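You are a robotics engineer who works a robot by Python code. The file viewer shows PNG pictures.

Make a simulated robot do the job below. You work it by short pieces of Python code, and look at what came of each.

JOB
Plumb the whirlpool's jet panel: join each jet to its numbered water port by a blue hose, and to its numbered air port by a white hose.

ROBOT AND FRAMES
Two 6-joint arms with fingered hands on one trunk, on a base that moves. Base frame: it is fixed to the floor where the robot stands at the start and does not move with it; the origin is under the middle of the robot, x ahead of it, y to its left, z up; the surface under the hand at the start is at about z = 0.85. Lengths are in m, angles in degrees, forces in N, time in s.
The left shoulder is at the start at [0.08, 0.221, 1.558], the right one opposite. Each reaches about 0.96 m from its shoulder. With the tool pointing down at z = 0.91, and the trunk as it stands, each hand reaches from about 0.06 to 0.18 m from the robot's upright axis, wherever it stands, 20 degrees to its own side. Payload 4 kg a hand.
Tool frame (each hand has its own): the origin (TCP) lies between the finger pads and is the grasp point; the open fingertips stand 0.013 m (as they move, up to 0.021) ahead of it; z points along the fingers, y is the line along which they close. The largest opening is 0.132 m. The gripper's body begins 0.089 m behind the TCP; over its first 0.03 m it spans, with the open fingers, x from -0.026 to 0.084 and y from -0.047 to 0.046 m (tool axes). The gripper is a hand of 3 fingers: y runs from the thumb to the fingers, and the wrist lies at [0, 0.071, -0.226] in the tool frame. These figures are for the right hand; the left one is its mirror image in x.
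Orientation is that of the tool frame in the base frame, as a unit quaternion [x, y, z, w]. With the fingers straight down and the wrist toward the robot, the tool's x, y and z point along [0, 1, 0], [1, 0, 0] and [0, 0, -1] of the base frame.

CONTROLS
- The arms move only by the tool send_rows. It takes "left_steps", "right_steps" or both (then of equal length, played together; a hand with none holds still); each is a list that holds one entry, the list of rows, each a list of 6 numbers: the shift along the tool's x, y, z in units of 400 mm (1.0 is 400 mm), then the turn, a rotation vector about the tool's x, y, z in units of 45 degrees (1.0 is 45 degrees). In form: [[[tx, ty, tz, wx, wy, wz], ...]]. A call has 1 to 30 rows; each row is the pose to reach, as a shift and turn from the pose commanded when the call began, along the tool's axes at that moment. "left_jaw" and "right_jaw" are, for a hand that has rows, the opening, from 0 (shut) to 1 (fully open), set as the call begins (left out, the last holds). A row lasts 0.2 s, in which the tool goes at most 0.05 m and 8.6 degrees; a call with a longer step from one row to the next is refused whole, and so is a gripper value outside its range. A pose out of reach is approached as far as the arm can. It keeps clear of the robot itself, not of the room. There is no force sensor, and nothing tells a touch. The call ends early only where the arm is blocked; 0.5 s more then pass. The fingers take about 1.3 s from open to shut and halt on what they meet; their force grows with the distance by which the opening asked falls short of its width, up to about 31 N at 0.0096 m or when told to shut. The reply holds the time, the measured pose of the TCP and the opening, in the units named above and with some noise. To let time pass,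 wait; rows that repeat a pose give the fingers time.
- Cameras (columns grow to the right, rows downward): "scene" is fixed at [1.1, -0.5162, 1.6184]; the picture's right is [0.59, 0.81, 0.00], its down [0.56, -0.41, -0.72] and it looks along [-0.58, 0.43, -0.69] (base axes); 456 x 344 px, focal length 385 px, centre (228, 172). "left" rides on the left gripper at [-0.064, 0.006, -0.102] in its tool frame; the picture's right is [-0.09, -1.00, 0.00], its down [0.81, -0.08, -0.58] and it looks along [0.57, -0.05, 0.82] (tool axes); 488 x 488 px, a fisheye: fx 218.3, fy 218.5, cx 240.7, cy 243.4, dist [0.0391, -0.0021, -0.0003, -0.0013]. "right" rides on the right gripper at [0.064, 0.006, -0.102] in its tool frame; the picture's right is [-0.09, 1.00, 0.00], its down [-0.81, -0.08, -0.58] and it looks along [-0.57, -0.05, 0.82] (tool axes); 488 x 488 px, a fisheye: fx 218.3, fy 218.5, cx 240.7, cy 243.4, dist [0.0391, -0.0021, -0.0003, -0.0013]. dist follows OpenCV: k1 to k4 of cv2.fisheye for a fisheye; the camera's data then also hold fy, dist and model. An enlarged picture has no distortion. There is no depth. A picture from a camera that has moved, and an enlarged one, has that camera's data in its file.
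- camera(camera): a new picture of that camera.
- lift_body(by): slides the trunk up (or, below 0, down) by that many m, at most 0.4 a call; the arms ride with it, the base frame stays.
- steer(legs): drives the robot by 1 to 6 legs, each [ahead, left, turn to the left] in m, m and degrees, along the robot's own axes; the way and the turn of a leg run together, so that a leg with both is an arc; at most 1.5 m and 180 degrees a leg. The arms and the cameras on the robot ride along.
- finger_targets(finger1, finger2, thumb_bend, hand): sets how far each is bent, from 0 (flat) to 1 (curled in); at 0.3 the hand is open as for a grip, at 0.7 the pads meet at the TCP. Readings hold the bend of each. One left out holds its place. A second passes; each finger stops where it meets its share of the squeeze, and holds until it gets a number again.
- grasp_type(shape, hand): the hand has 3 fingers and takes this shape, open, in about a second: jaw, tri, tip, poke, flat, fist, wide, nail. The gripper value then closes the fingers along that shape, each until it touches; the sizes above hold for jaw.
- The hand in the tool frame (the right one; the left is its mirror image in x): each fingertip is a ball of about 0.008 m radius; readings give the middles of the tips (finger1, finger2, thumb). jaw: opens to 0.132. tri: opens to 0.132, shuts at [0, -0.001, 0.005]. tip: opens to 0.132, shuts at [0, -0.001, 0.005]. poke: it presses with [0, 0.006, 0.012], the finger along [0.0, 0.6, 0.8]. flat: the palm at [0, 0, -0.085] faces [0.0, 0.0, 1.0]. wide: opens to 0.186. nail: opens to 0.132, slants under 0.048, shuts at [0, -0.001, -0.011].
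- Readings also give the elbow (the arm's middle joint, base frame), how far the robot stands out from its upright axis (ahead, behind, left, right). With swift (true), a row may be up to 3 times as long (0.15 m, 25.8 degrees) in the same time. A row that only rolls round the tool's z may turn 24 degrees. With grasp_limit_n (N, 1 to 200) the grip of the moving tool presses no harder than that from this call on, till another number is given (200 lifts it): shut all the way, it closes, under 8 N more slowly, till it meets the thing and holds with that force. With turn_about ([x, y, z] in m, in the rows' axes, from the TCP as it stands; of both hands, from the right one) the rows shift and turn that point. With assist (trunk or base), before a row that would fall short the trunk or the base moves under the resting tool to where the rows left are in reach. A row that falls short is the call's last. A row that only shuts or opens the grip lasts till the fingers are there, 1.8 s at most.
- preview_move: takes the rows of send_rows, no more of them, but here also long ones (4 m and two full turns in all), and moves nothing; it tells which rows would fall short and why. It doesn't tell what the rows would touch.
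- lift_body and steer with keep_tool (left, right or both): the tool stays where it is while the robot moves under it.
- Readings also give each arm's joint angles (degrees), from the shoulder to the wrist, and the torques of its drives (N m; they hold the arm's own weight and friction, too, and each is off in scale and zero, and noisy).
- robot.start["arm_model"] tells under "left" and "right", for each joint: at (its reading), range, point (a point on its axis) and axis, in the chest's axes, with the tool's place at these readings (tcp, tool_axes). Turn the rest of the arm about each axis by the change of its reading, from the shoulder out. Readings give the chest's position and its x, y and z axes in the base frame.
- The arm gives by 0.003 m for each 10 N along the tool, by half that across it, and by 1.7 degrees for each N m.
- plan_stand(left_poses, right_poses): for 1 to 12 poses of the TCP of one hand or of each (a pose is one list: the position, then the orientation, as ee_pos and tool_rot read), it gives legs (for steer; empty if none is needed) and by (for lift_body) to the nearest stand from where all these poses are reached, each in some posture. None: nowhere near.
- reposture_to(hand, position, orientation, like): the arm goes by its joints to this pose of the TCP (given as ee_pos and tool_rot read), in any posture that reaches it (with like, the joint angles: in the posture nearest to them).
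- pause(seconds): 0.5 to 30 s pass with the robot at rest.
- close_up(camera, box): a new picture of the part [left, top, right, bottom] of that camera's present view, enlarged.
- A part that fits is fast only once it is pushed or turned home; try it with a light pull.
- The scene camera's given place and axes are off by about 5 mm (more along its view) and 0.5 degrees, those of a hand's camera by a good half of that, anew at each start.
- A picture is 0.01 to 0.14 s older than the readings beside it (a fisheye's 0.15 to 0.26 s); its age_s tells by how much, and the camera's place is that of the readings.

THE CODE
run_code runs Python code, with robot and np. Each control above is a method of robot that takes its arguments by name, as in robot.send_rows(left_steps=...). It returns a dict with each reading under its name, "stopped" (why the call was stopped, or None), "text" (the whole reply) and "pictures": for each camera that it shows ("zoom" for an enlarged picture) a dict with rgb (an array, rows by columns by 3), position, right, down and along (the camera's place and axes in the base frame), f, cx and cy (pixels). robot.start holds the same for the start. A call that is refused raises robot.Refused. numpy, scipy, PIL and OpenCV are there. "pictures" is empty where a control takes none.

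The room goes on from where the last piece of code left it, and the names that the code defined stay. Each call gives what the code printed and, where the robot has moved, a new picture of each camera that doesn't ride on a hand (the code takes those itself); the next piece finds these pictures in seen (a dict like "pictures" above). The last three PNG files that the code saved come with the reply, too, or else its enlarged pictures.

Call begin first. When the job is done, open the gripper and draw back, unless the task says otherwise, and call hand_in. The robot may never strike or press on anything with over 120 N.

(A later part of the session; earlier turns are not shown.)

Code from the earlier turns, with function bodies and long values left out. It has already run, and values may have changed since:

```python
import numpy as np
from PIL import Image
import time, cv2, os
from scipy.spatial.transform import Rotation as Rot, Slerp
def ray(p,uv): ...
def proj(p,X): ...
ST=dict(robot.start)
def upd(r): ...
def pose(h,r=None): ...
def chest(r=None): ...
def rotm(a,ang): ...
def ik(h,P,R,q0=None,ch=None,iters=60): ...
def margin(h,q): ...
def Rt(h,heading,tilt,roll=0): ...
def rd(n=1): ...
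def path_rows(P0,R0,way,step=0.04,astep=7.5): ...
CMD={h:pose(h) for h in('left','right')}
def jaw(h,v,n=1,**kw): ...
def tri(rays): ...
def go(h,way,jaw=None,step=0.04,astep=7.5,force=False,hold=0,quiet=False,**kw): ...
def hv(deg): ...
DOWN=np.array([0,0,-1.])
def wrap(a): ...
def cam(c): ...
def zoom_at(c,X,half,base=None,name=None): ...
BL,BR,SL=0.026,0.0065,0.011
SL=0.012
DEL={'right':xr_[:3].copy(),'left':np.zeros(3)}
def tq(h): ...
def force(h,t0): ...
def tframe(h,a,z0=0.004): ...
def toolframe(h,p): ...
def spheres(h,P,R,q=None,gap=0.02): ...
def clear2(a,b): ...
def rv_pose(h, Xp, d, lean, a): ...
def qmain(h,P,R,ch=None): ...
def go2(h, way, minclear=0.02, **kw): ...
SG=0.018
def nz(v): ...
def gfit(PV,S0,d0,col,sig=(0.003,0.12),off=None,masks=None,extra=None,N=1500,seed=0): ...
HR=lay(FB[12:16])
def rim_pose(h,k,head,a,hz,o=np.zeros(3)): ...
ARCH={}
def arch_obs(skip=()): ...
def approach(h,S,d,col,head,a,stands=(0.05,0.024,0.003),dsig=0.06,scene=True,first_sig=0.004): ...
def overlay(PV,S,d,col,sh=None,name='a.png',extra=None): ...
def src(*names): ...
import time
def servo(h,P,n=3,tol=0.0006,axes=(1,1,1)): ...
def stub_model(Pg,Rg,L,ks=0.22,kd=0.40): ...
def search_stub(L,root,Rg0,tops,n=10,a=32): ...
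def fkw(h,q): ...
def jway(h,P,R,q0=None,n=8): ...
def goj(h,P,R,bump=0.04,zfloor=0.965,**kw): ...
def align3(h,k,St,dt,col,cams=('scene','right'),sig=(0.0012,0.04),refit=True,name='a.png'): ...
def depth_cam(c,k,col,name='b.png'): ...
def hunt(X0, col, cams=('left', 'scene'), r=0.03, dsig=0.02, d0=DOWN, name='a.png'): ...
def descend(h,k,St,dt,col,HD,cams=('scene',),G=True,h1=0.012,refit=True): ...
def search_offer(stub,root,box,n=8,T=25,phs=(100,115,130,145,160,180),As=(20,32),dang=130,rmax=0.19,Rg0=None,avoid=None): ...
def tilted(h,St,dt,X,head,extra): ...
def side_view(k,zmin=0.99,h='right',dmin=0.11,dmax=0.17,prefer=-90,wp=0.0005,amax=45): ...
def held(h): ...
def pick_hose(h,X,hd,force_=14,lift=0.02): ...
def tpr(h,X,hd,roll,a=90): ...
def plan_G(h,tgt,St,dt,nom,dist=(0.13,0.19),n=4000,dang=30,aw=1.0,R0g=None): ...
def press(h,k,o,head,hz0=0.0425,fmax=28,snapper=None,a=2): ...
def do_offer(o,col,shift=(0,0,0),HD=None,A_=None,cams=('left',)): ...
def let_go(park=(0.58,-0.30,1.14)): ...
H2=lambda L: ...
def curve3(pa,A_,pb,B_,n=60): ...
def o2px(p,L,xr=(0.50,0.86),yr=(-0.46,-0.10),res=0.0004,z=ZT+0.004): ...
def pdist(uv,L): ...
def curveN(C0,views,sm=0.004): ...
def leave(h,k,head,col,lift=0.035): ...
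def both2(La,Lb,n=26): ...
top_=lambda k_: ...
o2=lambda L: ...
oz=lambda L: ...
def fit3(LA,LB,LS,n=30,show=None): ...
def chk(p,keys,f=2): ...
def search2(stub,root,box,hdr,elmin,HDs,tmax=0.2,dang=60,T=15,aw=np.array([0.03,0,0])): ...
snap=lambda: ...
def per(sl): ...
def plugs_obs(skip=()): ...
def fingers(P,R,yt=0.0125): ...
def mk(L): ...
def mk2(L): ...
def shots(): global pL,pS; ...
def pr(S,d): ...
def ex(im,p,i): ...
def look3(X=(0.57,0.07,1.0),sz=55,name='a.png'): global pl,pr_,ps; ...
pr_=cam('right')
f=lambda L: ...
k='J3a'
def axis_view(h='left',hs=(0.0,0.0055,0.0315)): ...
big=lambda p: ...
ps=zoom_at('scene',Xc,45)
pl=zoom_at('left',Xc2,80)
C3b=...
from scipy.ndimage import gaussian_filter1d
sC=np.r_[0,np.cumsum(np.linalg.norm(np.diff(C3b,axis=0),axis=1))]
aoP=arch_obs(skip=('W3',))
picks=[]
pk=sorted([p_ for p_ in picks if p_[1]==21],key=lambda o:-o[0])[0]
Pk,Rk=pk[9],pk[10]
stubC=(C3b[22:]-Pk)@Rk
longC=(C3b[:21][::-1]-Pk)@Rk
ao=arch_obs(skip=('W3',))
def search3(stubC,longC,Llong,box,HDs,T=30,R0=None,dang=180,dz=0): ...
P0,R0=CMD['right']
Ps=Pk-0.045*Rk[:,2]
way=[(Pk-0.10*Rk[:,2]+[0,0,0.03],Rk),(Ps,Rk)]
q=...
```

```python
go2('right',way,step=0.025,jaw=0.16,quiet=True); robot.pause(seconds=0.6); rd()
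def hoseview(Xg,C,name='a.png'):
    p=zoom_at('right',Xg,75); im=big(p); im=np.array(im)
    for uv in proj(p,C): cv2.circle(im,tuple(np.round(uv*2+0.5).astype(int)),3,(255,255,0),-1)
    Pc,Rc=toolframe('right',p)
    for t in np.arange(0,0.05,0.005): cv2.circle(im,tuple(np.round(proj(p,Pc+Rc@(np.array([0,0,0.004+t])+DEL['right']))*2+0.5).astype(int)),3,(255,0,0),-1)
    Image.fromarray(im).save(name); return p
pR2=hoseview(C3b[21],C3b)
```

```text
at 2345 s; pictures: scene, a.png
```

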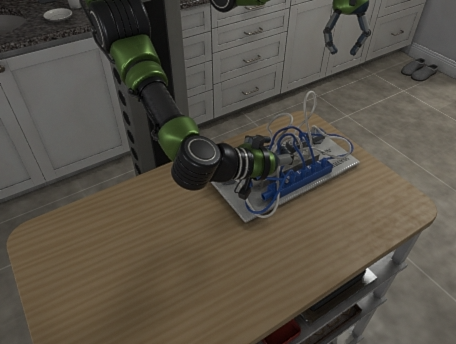

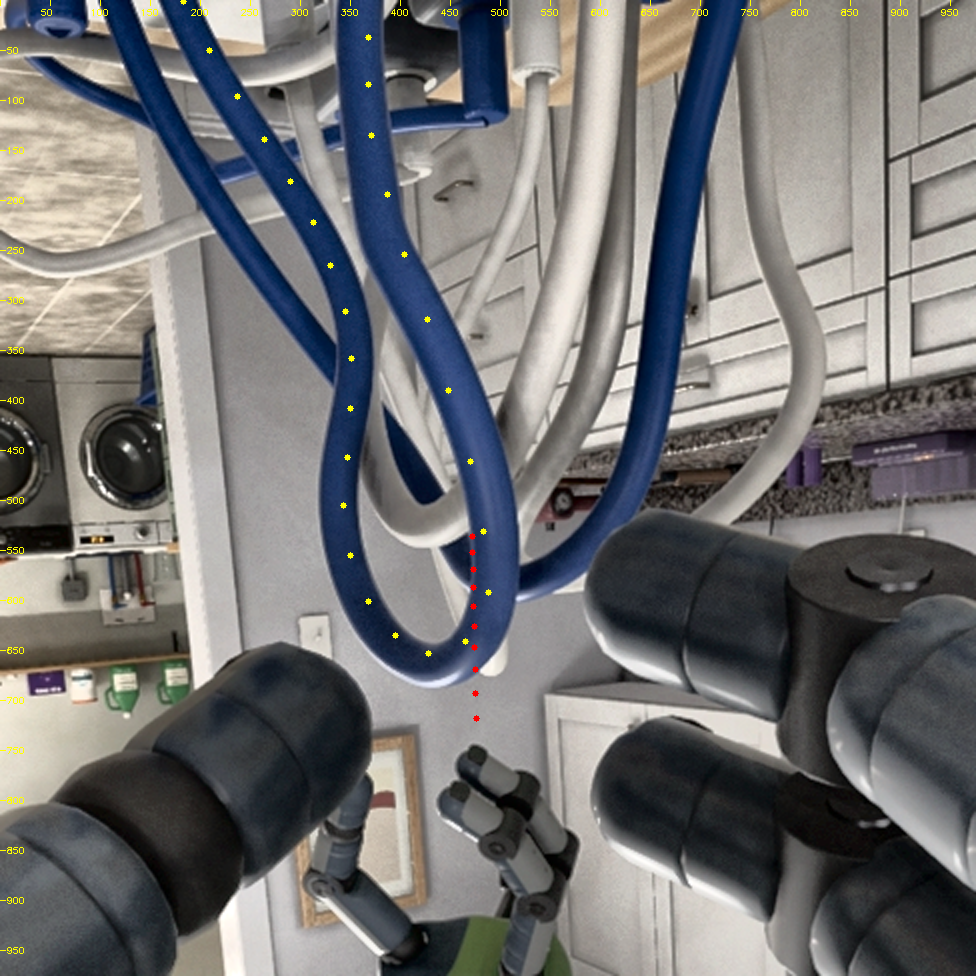

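```python
Pk2=Pk+Rk@np.array([0.003,0.0005,0.0015])
go2('right',[(Pk2-0.015*Rk[:,2],Rk),(Pk2,Rk)],step=0.01,quiet=True); print(servo('right',Pk2)); robot.pause(seconds=0.5); rd()
pR3=hoseview(C3b[21],C3b)
Pc,Rc=toolframe('right',pR3); print(np.round((C3b[18:25]-Pc)@Rc*1000,1)); print(DEL['right'],ST['right_fingertips'])
```

```text
[-0.1858  0.473   0.8223]
[[-22.8 -10.7  10.2]
 [-18.6  -5.1   4.9]
 [-10.2  -1.2   2.1]
 [ -0.8  -1.2   0.3]
 [  8.   -2.1   1.6]
 [ 15.7  -4.1   5.9]
 [ 23.1  -6.1  10.7]]
[0. 0. 0.] [[0.0122, 0.019, 0.0058], [-0.0119, 0.0185, 0.0055], [0.0007, -0.0198, 0.0045]]
at 2350 s; pictures: scene, a.png
```

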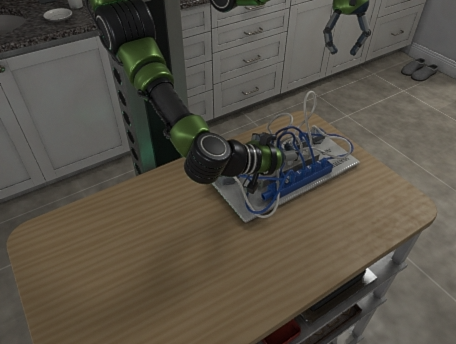

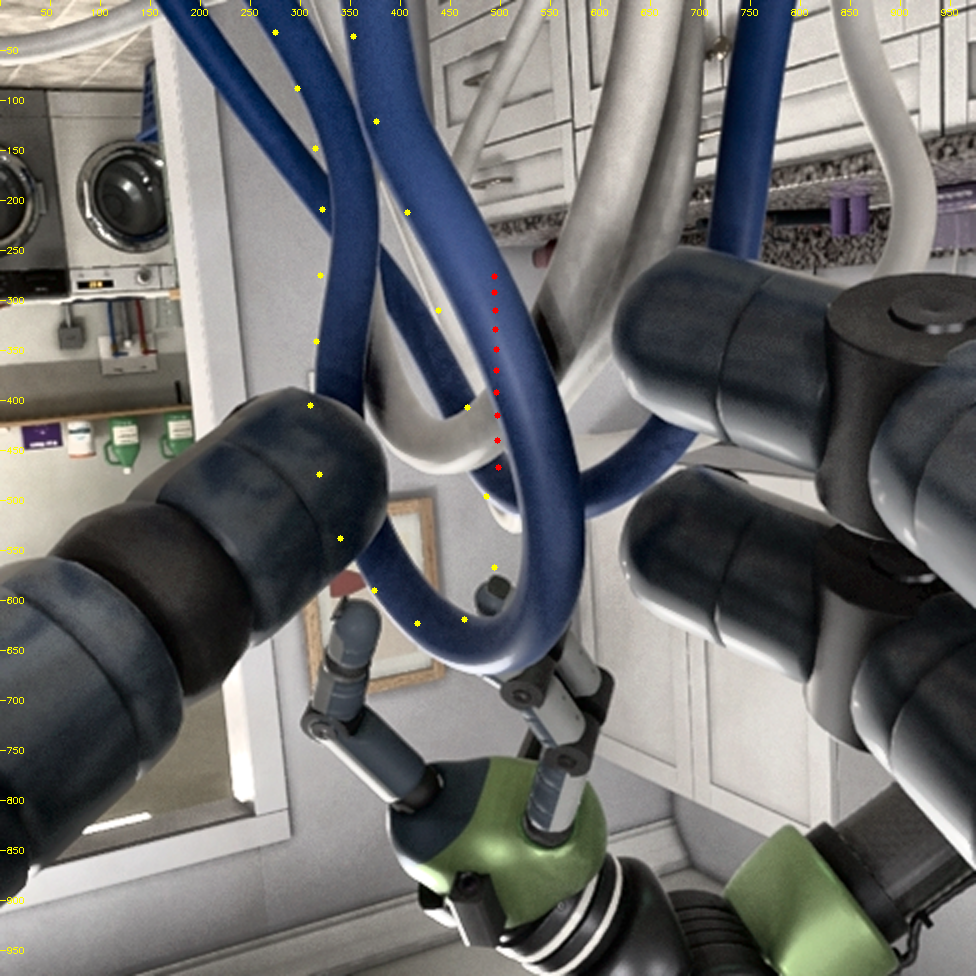

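```python
P,R=CMD['right']; go('right',(P+R@np.array([0,0.003,-0.001]),R),quiet=True)
jaw('right',0,n=8,grasp_limit_n=11); upd(robot.pause(seconds=0.8)); print(held('right'),ST['right_fingertips'])
pR3=hoseview(C3b[21],C3b)
```

```text
0.01735 [[0.0124, 0.0068, 0.0074], [-0.0117, 0.0079, 0.0059], [-0.0001, -0.01, 0.0063]]
at 2354 s; pictures: scene, a.png
```

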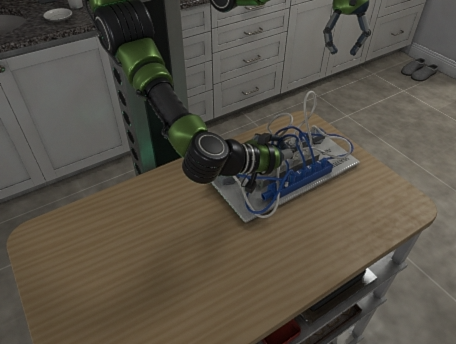

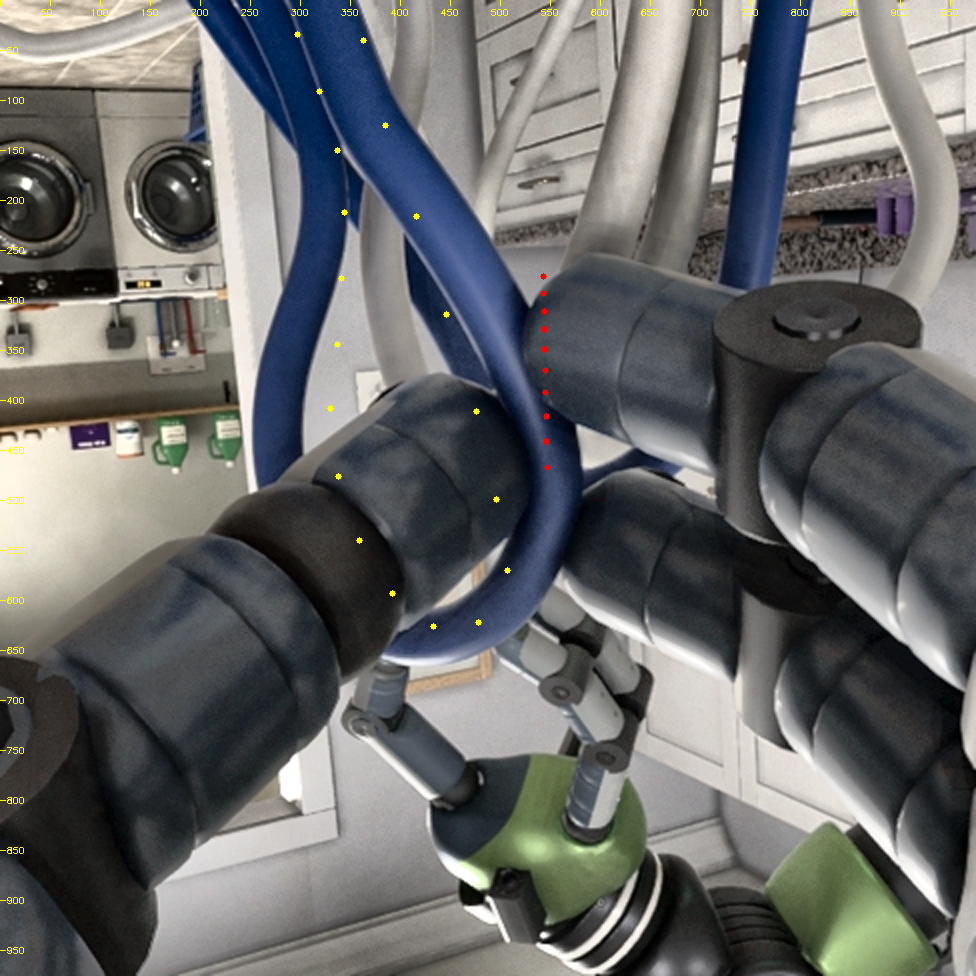

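```python
P,R=CMD['right']; t0=tq('right')
go2('right',[(P+[0.0,0.012,0.02],R),(P+[0.002,0.03,0.04],rotm([1,0,0],np.radians(-8))@R)],step=0.007,astep=3,quiet=True); print(force('right',t0),held('right'),ST['right_joint angles'])
def look4(X=(0.62,0.03,0.99),sz=55):
    global ps,pl,pr_
    rd(); ps=zoom_at('scene',np.array(X),sz); pl=cam('left'); pr_=cam('right')
    Image.fromarray(big(ps)).save('a.png'); Image.fromarray(big(pr_)).save('b.png')
look4()
```

```text
[-0.2147  0.664  -2.2477] 0.01705 [-2.4, 30.1, 0.0, 59.0, 63.3, -72.5, 168.2]
at 2357 s; pictures: scene, a.png, b.png
```

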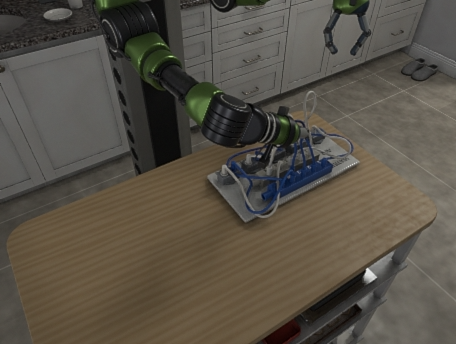

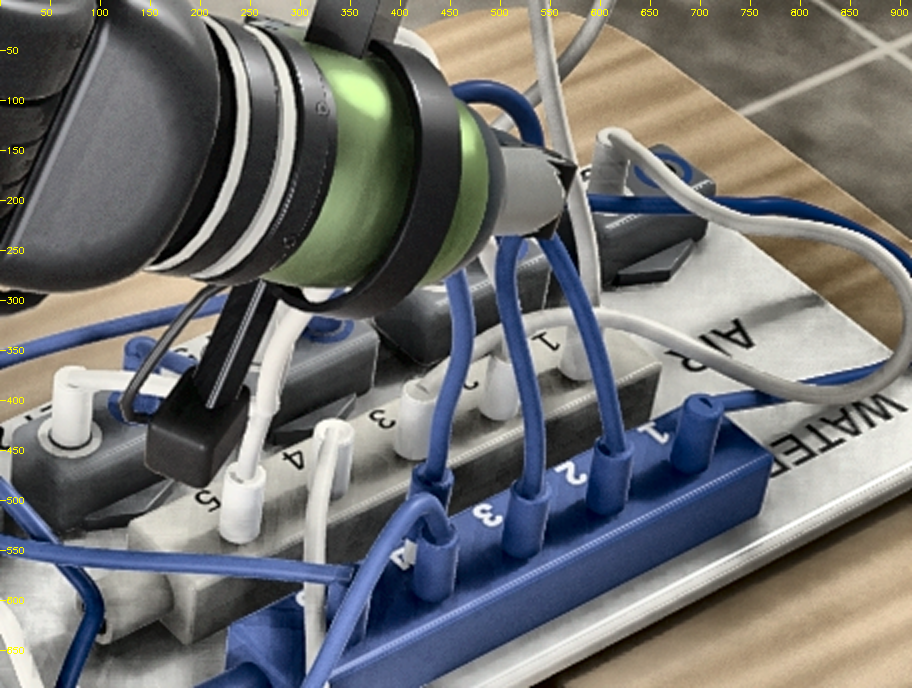

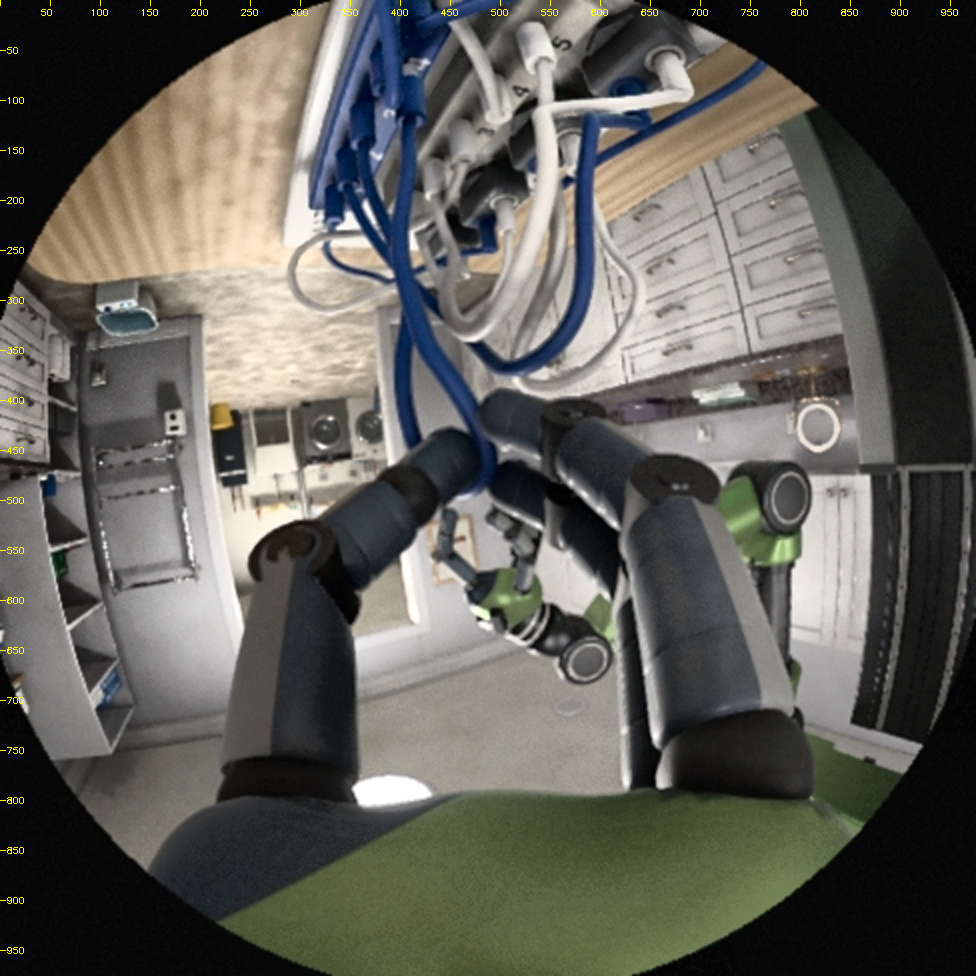

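```python
Xt,e=tri([ray(ps,(432/2,478/2)),ray(pr_,(412/2,112/2))]); print(Xt,e)
Pg,Rg=pose('right'); print(Pg,np.round(Rg,2)); print('stub',Rg.T@(Xt-Pg),np.linalg.norm(Xt-Pg),'root',Rg.T@(top_('W3')-Pg),np.linalg.norm(top_('W3')-Pg))
zl=zoom_at('left',np.array([0.62,0.03,1.01]),55); Image.fromarray(big(zl)).save('a.png')
```

```text
[0.6119 0.0374 0.9256] [0.6, 0.6]
[0.6143 0.0036 1.08  ] [[ 0.2  -0.89 -0.41]
 [-0.49 -0.45  0.75]
 [-0.85  0.05 -0.52]]
stub [ 0.1143 -0.0209  0.1071] 0.15806152880546306 root [ 0.1091 -0.0486  0.1246] 0.17262918206738367
at 2357 s; pictures: a.png
```

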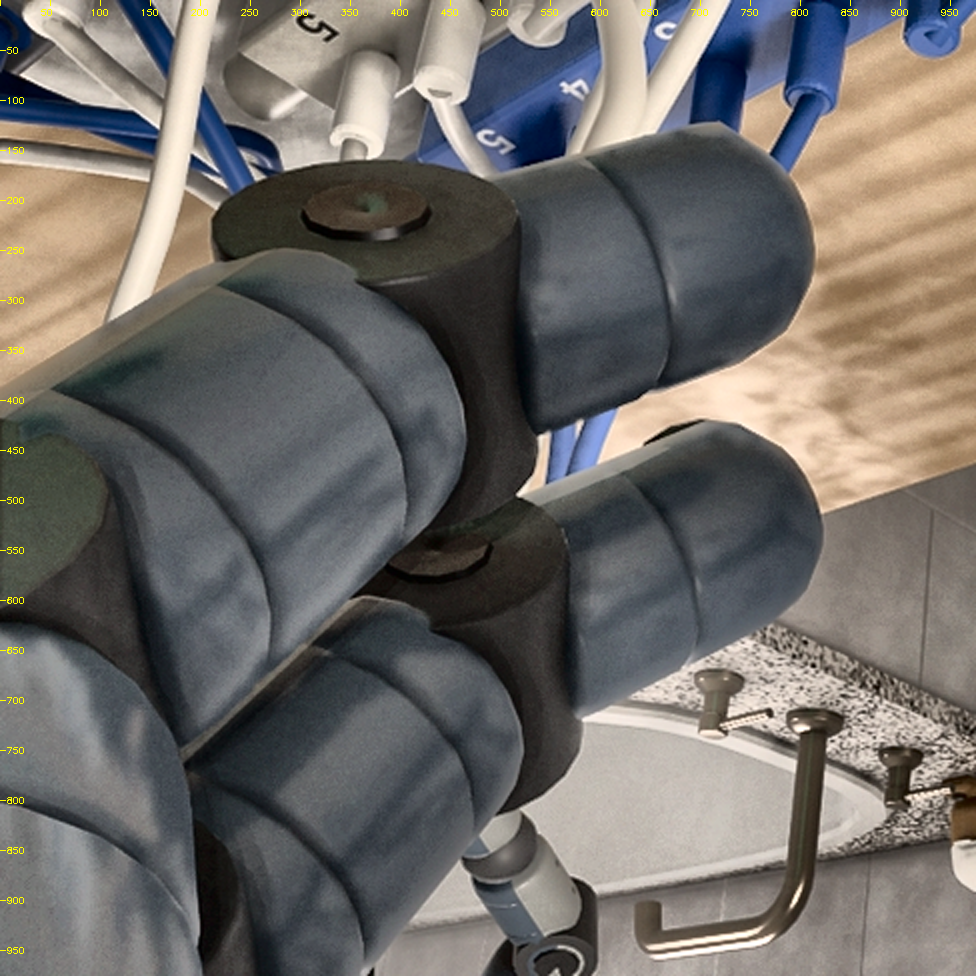

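```python
Pg0,Rg0=CMD['right']; st=Rg.T@(Xt-Pg); Ls=np.linalg.norm(st); s0=nz(Rg0@st)
def key(G,tg,th):
    G=np.array(G); sw=nz(np.array(tg)-G); R1=rotm(-s0,np.radians(th))@Rg0; ax=np.cross(s0,sw); R=rotm(nz(ax),np.arcsin(np.linalg.norm(ax)) if s0@sw>0 else np.pi-np.arcsin(np.linalg.norm(ax)))@R1
    return G,R
KEY=[key([0.618,0.03,1.088],[0.612,0.048,0.93],22),key([0.628,0.04,1.088],[0.665,0.047,0.935],45),key([0.635,0.05,1.085],[0.72,0.05,0.95],65),key([0.64,0.06,1.08],[0.765,0.09,0.99],90),key([0.65,0.08,1.075],[0.755,0.18,1.0],115),key([0.66,0.10,1.07],[0.70,0.24,1.005],135)]
q=np.array(ST['right_joint angles'])
for G,R in KEY:
    q,e=ik('right',G,R,q); print(G,'plug',np.round(G+R@st,3),'teth %.3f'%np.linalg.norm(G-top_('W3')),'root_t',np.round(R.T@nz(top_('W3')-G),2),'e %.4f'%e,np.round(q[3:]),round(margin('right',q)),round(clear2(spheres('right',G,R,q,0),ao),3),np.round(R[:,2],2))
```

```text
[0.618 0.03  1.088] plug [0.612 0.048 0.931] teth 0.173 root_t [ 0.71 -0.27  0.65] e 0.0001 [ 23.  61. -80. 146.] 21 0.027 [-0.63  0.49 -0.6 ]
[0.628 0.04  1.088] plug [0.665 0.047 0.935] teth 0.170 root_t [ 0.52 -0.15  0.84] e 0.0001 [ 22.  51. -83. 128.] 20 0.036 [-0.54  0.2  -0.82]
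[0.635 0.05  1.085] plug [0.719 0.05  0.951] teth 0.166 root_t [ 0.2  -0.18  0.96] e 0.0000 [ 47.  37. -89. 122.] 26 0.038 [-0.26 -0.06 -0.96]
[0.64 0.06 1.08] plug [0.766 0.09  0.989] teth 0.161 root_t [-0.21 -0.22  0.95] e 0.0000 [ 69.  28. -89. 103.] 26 0.039 [ 0.18 -0.13 -0.97]
[0.65  0.08  1.075] plug [0.752 0.177 1.002] teth 0.158 root_t [-0.43 -0.1   0.9 ] e 0.0000 [ 64.  38. -96.  73.] 19 0.051 [ 0.28  0.1  -0.96]
[0.66 0.1  1.07] plug [0.7   0.239 1.006] teth 0.158 root_t [-0.57 -0.06  0.82] e 0.0001 [  30.   41. -102.   40.] 13 0.068 [ 0.11  0.3  -0.95]
at 2357 s; pictures: none, as the robot has not moved
```

```python
t0=tq('right')
go2('right',KEY[:2],step=0.008,astep=3,quiet=True); print(held('right'))
look4()
```

```text
0.01705
at 2363 s; pictures: scene, a.png, b.png
```

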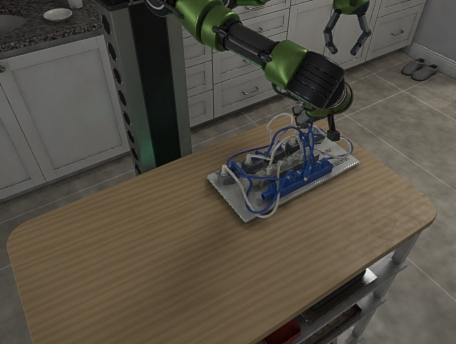

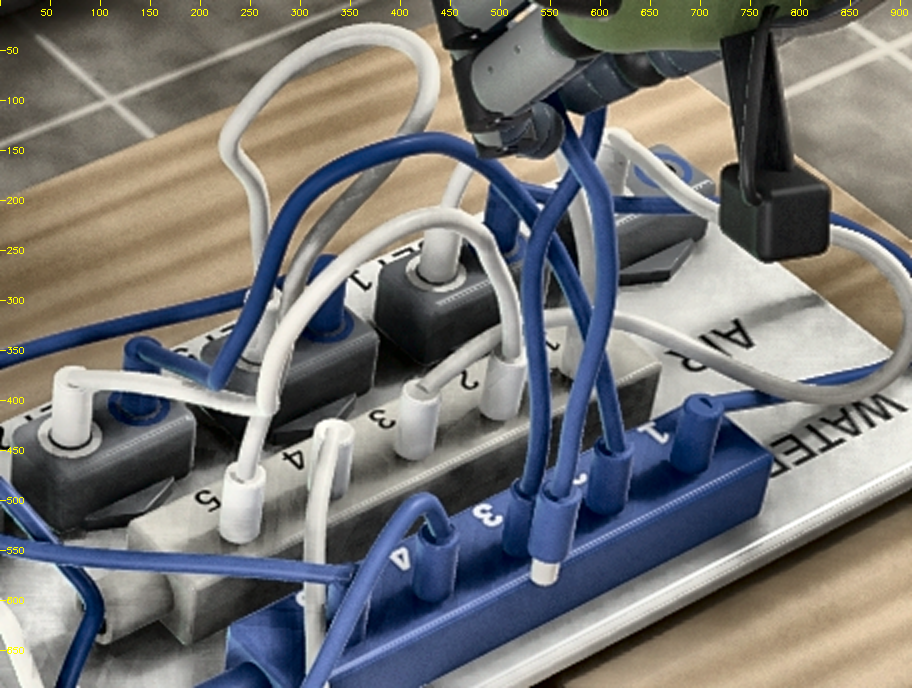

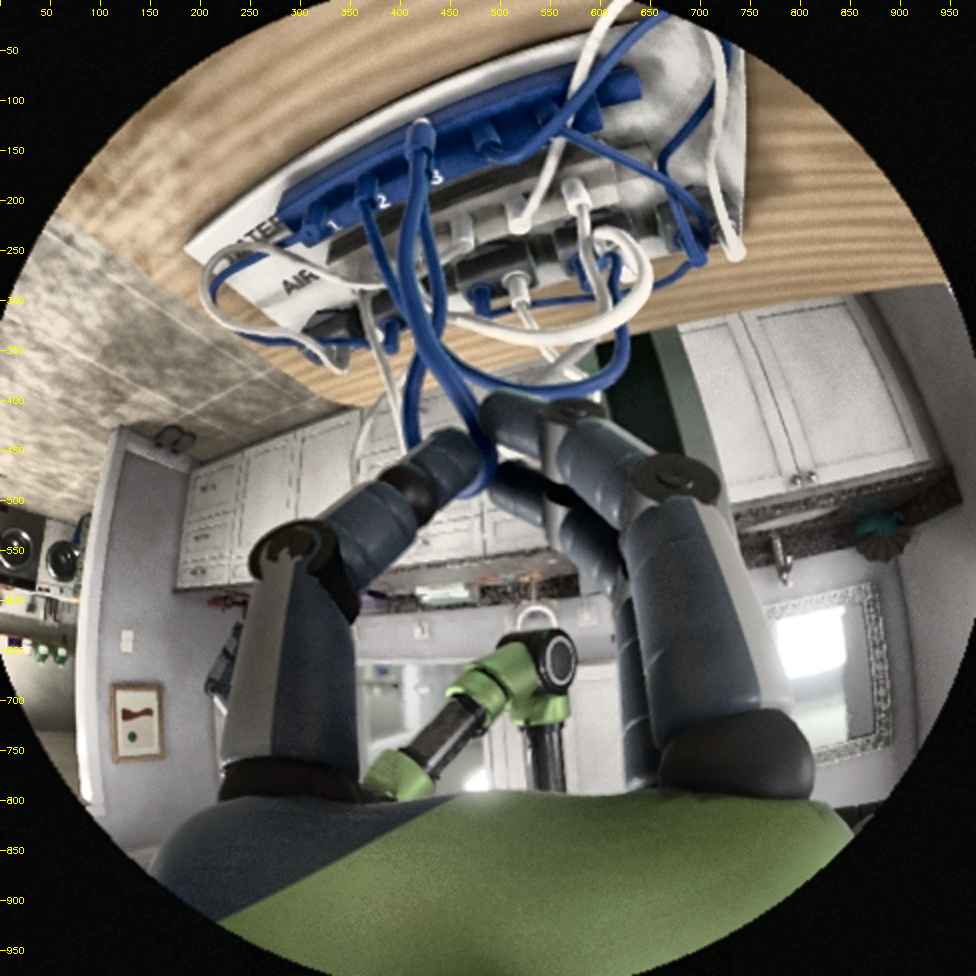

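```python
go2('right',KEY[2:4],step=0.008,astep=3,quiet=True); print(held('right'))
look4((0.68,0.08,0.99))
```

```text
0.01695
at 2368 s; pictures: scene, a.png, b.png
```

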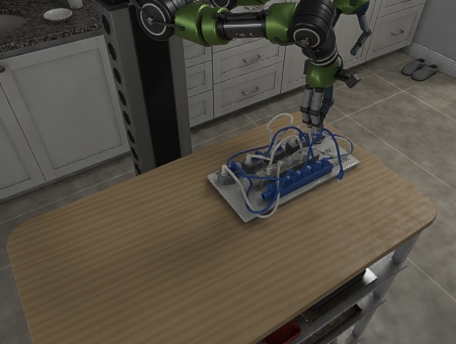

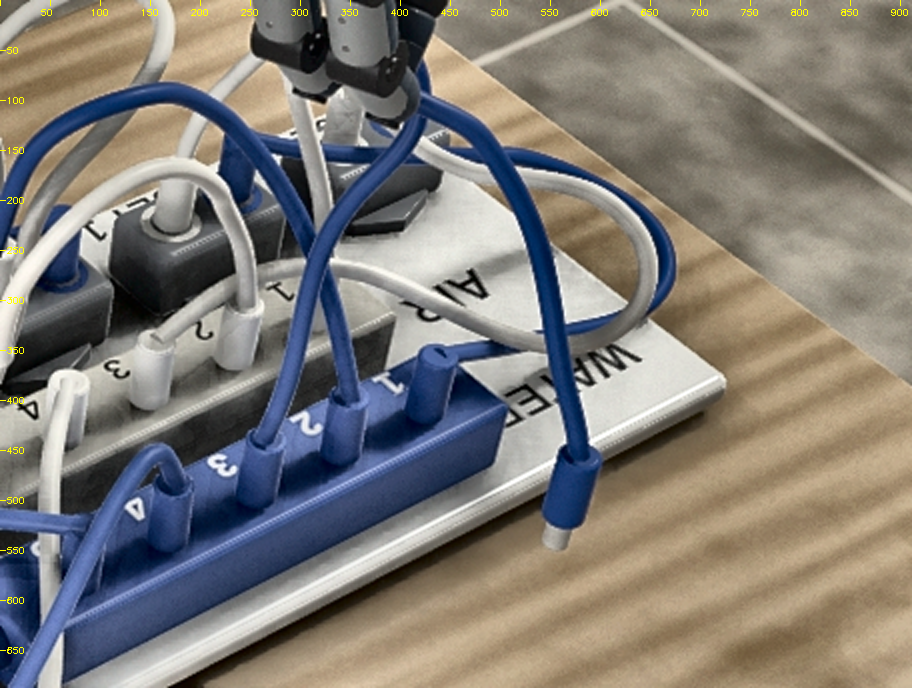

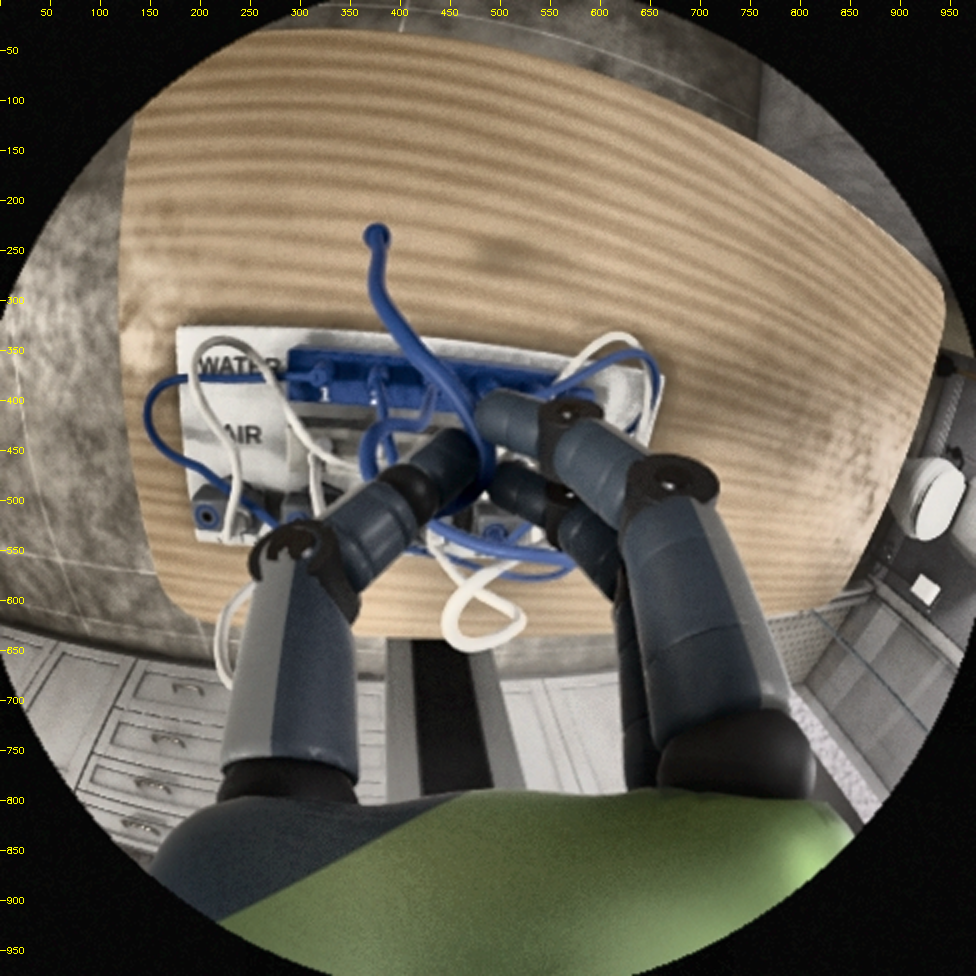

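```python
Xt,e=tri([ray(ps,(578/2,455/2)),ray(pr_,(377/2,237/2))]); Pg,Rg=pose('right'); st2=Rg.T@(Xt-Pg); print(Xt,e,st2)
for G,R in KEY[4:]: print(np.round(G+R@st2,3))
go2('right',KEY[4:5],step=0.008,astep=3,quiet=True); print(held('right'))
look4((0.68,0.12,0.99))
```

```text
[0.7126 0.1021 0.9575] [1.3, 1.3] [ 0.0585 -0.0485  0.126 ]
[0.699 0.166 0.966]
[0.654 0.208 0.971]
0.01695
at 2371 s; pictures: scene, a.png, b.png
```

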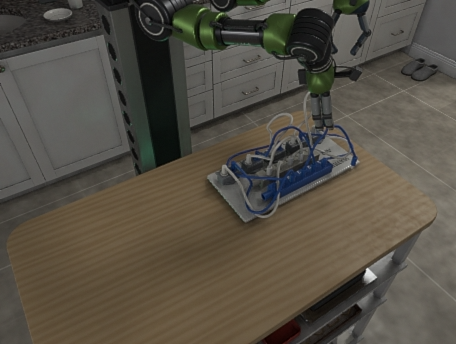

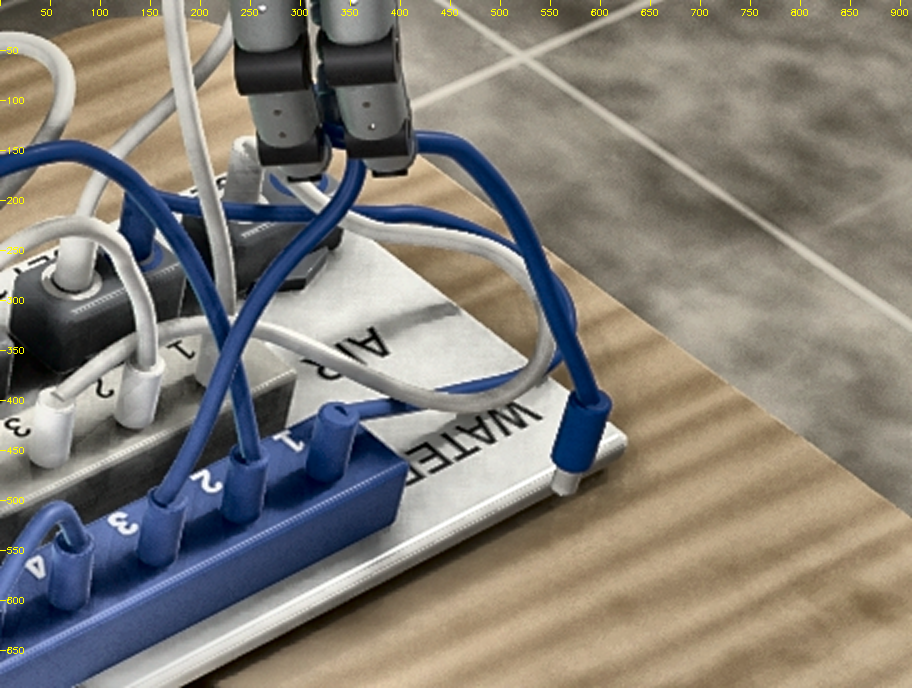

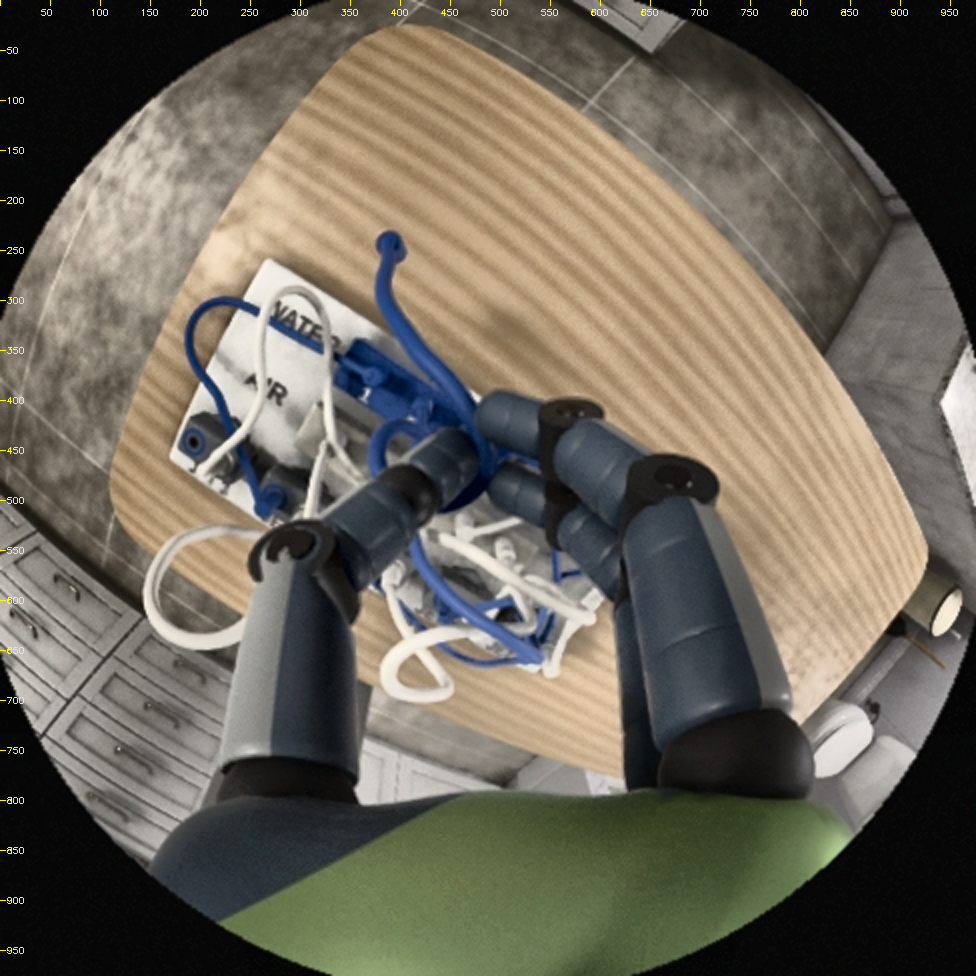

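```python
pl=pr_
Cst=both2([(385,145),(410,144),(440,142),(475,160),(510,210),(545,280),(572,345),(590,400)],[(484,450),(475,418),(460,393),(425,362),(392,320),(382,285),(390,243)],n=16)
Pg,Rg=pose('right'); stubC=(Cst-Pg)@Rg; print(np.round(stubC[-1],3),np.round(Cst[-1],3))
longC=np.array([[-0.008,0,0.004],[-0.014,-0.005,0.008],[-0.016,-0.012,0.015],[-0.017,-0.016,0.024]])
out=search3(stubC,longC,0.185,([0.60,0.17,0.985],[0.74,0.28,1.06]),(112,118,125,135),T=25,R0=KEY[5][1],dang=45)
```

```text
len 0.117 [[0.66, 0.091, 1.066], [0.665, 0.105, 1.063], [0.668, 0.118, 1.055], [0.671, 0.128, 1.043], [0.676, 0.136, 1.031], [0.681, 0.143, 1.017], [0.688, 0.148, 1.004], [0.694, 0.153, 0.99]]
[ 0.053 -0.039  0.108] [0.697 0.155 0.984]
21413 3444
(np.float64(0.0557), [0.676, 0.172, 0.989], [0.671, 0.082, 1.078], 112, -39, 60, 31, [0.078, 0.071, 0.033, 0.003, 0.168], 12, [40.0, -103.0, 45.0], [0.13, 0.24, -0.96], [0.47, 0.84, 0.27])
(np.float64(0.0556), [0.669, 0.18, 0.985], [0.671, 0.09, 1.073], 112, -39, 57, 25, [0.081, 0.07, 0.03, 0.003, 0.162], 10, [34.0, -105.0, 33.0], [0.2, 0.28, -0.94], [0.25, 0.91, 0.33])
(np.float64(0.0554), [0.676, 0.172, 0.989], [0.671, 0.082, 1.078], 118, -45, 60, 31, [0.075, 0.071, 0.033, 0.003, 0.168], 12, [40.0, -103.0, 45.0], [0.13, 0.24, -0.96], [0.47, 0.84, 0.27])
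(np.float64(0.0553), [0.669, 0.18, 0.985], [0.671, 0.09, 1.073], 118, -45, 57, 25, [0.078, 0.07, 0.029, 0.003, 0.162], 10, [34.0, -105.0, 33.0], [0.2, 0.28, -0.94], [0.25, 0.91, 0.33])
(np.float64(0.0552), [0.676, 0.172, 0.989], [0.671, 0.082, 1.078], 125, -52, 60, 31, [0.07, 0.071, 0.033, 0.003, 0.168], 12, [40.0, -103.0, 45.0], [0.13, 0.24, -0.96], [0.47, 0.84, 0.27])
(np.float64(0.0551), [0.676, 0.172, 0.989], [0.671, 0.082, 1.078], 135, -62, 60, 31, [0.063, 0.071, 0.033, 0.003, 0.168], 12, [40.0, -103.0, 45.0], [0.13, 0.24, -0.96], [0.47, 0.84, 0.27])
(np.float64(0.0551), [0.688, 0.174, 0.987], [0.685, 0.08, 1.071], 112, -42, 55, 22, [0.08, 0.073, 0.036, 0.003, 0.163], 13, [36.0, -102.0, 33.0], [0.22, 0.31, -0.92], [0.29, 0.88, 0.37])
(np.float64(0.0551), [0.661, 0.175, 0.992], [0.677, 0.076, 1.069], 112, -31, 50, 20, [0.086, 0.057, 0.034, 0.003, 0.158], 9, [34.0, -106.0, 15.0], [0.19, 0.43, -0.88], [0.04, 0.89, 0.44])
at 2371 s; pictures: none, as the robot has not moved
```

```python
Xt,e=tri([ray(ps,(590/2,402/2)),ray(pr_,(390/2,244/2))]); print(Xt,e)
Cst2=np.vstack([Cst,(Cst[-1]+Xt)/2,Xt]); stubC=(Cst2-Pg)@Rg
out=search3(stubC,longC,0.185,([0.62,0.18,0.985],[0.72,0.28,1.06]),(112,118,125),T=25,R0=KEY[5][1],dang=45)
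```

```text
[0.7027 0.1614 0.9627] [0.8, 0.8]
40534 2836
(np.float64(0.0549), [0.641, 0.206, 0.996], [0.662, 0.088, 1.081], 118, -26, 51, 38, [0.105, 0.07, 0.046, 0.003, 0.169], 9, [41.0, -106.0, 20.0], [0.07, 0.47, -0.88], [0.19, 0.86, 0.48])
(np.float64(0.0545), [0.674, 0.194, 0.986], [0.669, 0.078, 1.078], 118, -37, 54, 37, [0.097, 0.068, 0.035, 0.003, 0.167], 11, [46.0, -104.0, 39.0], [0.14, 0.4, -0.91], [0.43, 0.8, 0.42])
(np.float64(0.0541), [0.669, 0.182, 0.991], [0.653, 0.066, 1.081], 112, -38, 53, 36, [0.098, 0.053, 0.036, 0.003, 0.167], 9, [48.0, -106.0, 46.0], [0.21, 0.4, -0.89], [0.46, 0.77, 0.45])
(np.float64(0.054), [0.67, 0.189, 0.991], [0.668, 0.069, 1.078], 118, -31, 52, 43, [0.099, 0.061, 0.038, 0.003, 0.168], 12, [51.0, -103.0, 40.0], [0.05, 0.43, -0.9], [0.54, 0.74, 0.39])
(np.float64(0.054), [0.649, 0.214, 0.987], [0.678, 0.099, 1.075], 118, -31, 47, 28, [0.107, 0.057, 0.046, 0.002, 0.167], 11, [30.0, -104.0, -3.0], [0.2, 0.57, -0.8], [-0.26, 0.82, 0.51])
(np.float64(0.0539), [0.666, 0.194, 0.985], [0.66, 0.077, 1.075], 118, -38, 53, 39, [0.097, 0.059, 0.034, 0.003, 0.162], 9, [47.0, -106.0, 40.0], [0.15, 0.41, -0.9], [0.43, 0.79, 0.44])
(np.float64(0.0538), [0.653, 0.183, 1.0], [0.67, 0.053, 1.068], 112, -22, 43, 33, [0.106, 0.052, 0.045, 0.003, 0.157], 10, [47.0, -105.0, 12.0], [0.09, 0.59, -0.8], [0.23, 0.77, 0.59])
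(np.float64(0.0538), [0.641, 0.206, 0.996], [0.662, 0.088, 1.081], 125, -33, 51, 38, [0.102, 0.07, 0.042, 0.003, 0.169], 9, [41.0, -106.0, 20.0], [0.07, 0.47, -0.88], [0.19, 0.86, 0.48])
at 2371 s; pictures: none, as the robot has not moved
```

```python
sel=out[0]; Pn,Rn=sel[12],sel[13]; HD=118; col='b'; k='J3w'
Pg,Rg=CMD['right']; mid=(Pg*0.5+Pn*0.5+[0.004,-0.004,0.004],rotm([0,-1,0],np.radians(7))@Rot.from_rotvec(0.5*Rot.from_matrix(Rn@Rg.T).as_rotvec()).as_matrix()@Rg)
go2('right',[mid,(Pn,Rn)],step=0.008,astep=3,quiet=True); print(held('right'))
Xp=np.array(sel[1])-[0,0,0.01]
HD=122
Pl,Rl=rv_pose('left',Xp-[0,0,BL-SG],DOWN,hv(HD),35); lean=-(Rl@tframe('left',35)[3]); Pl0=Pl+0.07*lean+[0,0,0.03]
go2('left',[(np.array([0.56,0.29,1.08]),Rl),(Pl0,Rl)],step=0.025,quiet=True); print(margin('left',ST['left_joint angles']))
robot.pause(seconds=1.0); look3((0.63,0.15,1.0),55)
```

```text
0.01695
14.400000000000006
at 2380 s; pictures: scene, a.png, b.png
```

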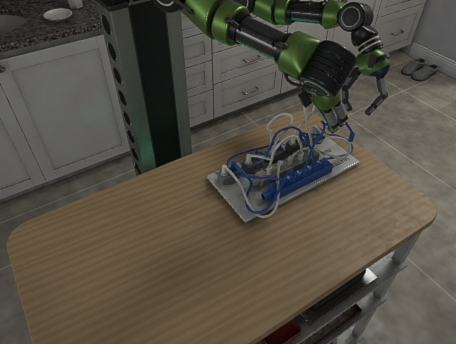

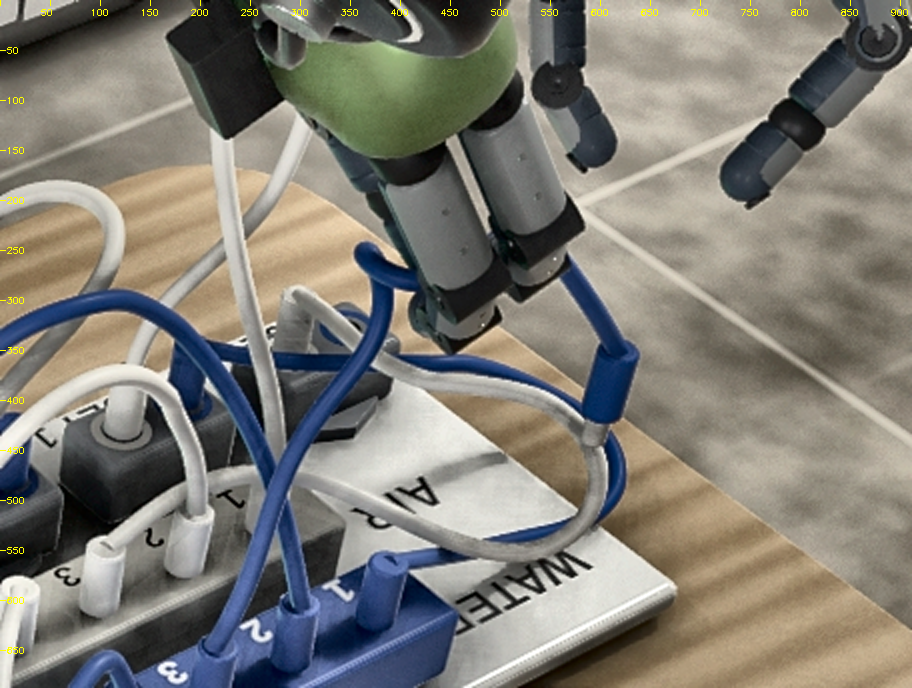

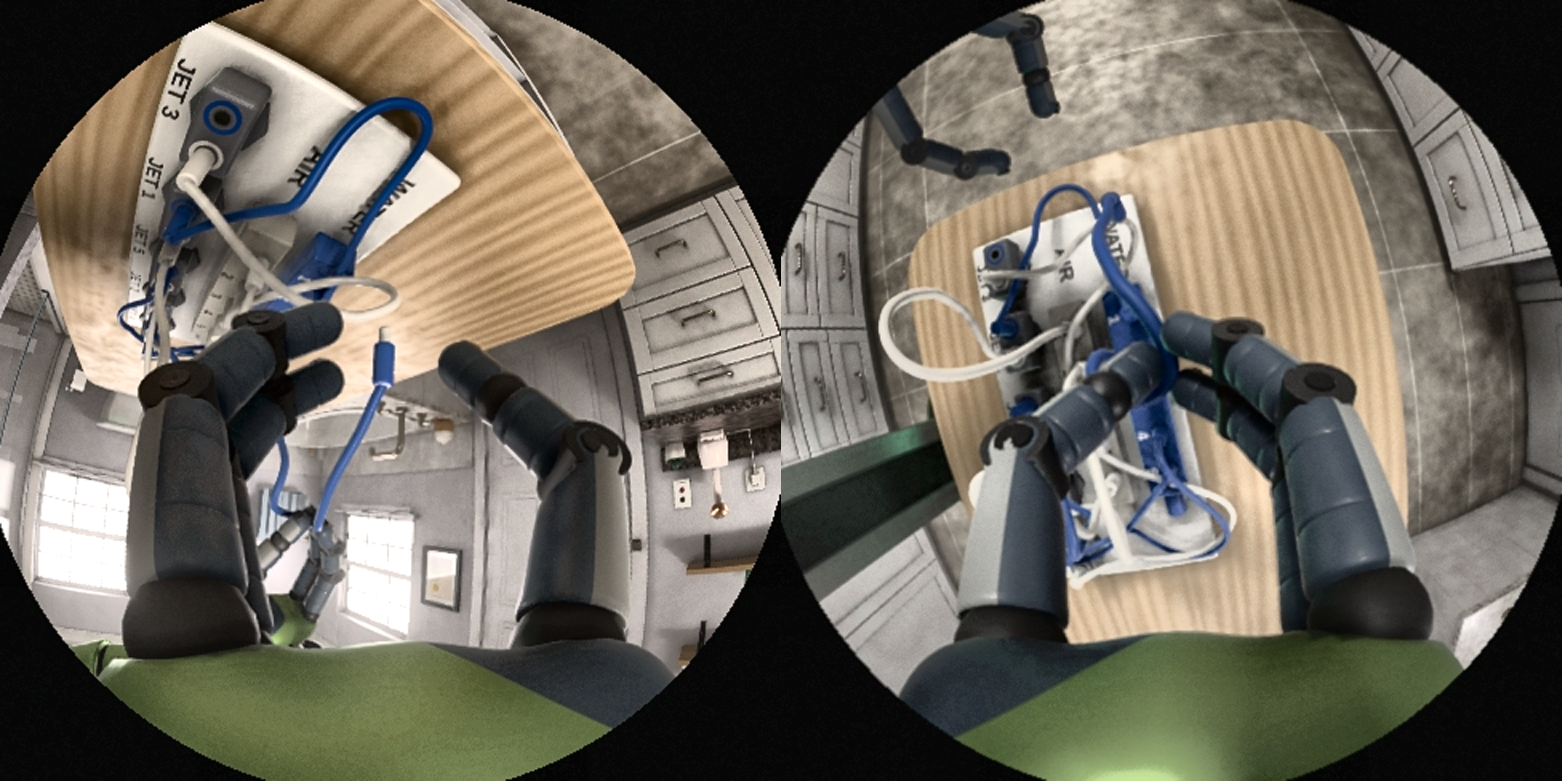

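```python
Xtip,e=tri([ray(pl,(384/1.6,327/1.6)),ray(ps,(593/2,441/2))]); print(Xtip,e)
S0=Xtip+[0,0,SL]
V=[zoom_at('left',S0+[0,0,0.007],41),zoom_at('scene',S0+[0,0,0.007],20)]
S,d,sh,q=gfit(V,S0,DOWN,col,(0.002,0.03),off=[1e-5,0.0012]); overlay(V,S,d,col,sh,'c.png'); print(S,d,q,S-pose('right')[0])
HD=118
P,R=rv_pose('left',S-SG*d,d,hv(HD),35); lean=-(R@tframe('left',35)[3]); print([margin('left',qmain('left',P+so*lean,R)) for so in (0.035,0)])
S,d,p=approach('left',S,d,col,HD,35,stands=(0.035,0.016,0.003),dsig=0.02,first_sig=0.002)
```

```text
[0.653  0.2015 0.9525] [0.1, 0.1]
[0.6547 0.2012 0.9648] [-0.0087  0.0039 -1.    ] [0.61 0.48] [-0.0087  0.112  -0.1174]
[np.float64(13.361182069898291), np.float64(18.737703418905028)]
0.035 [0.6536 0.2003 0.9642] [-0.02  0.01 -1.  ] moved [-1.  -0.9 -0.6] [0.64 0.52]
0.016 [0.6549 0.2007 0.9635] [-0.01  0.01 -1.  ] moved [ 1.3  0.4 -0.7] [0.66 0.51 0.66]
0.003 [0.6547 0.2004 0.9641] [-0.01  0.02 -1.  ] moved [-0.2 -0.3  0.6] [0.65 0.52 0.66]
in tool (array([0.0013, 0.0045, 0.0062]), array([-0.5841, -0.0028,  0.8117]))
at 2386 s; pictures: scene, c.png, a.png
```

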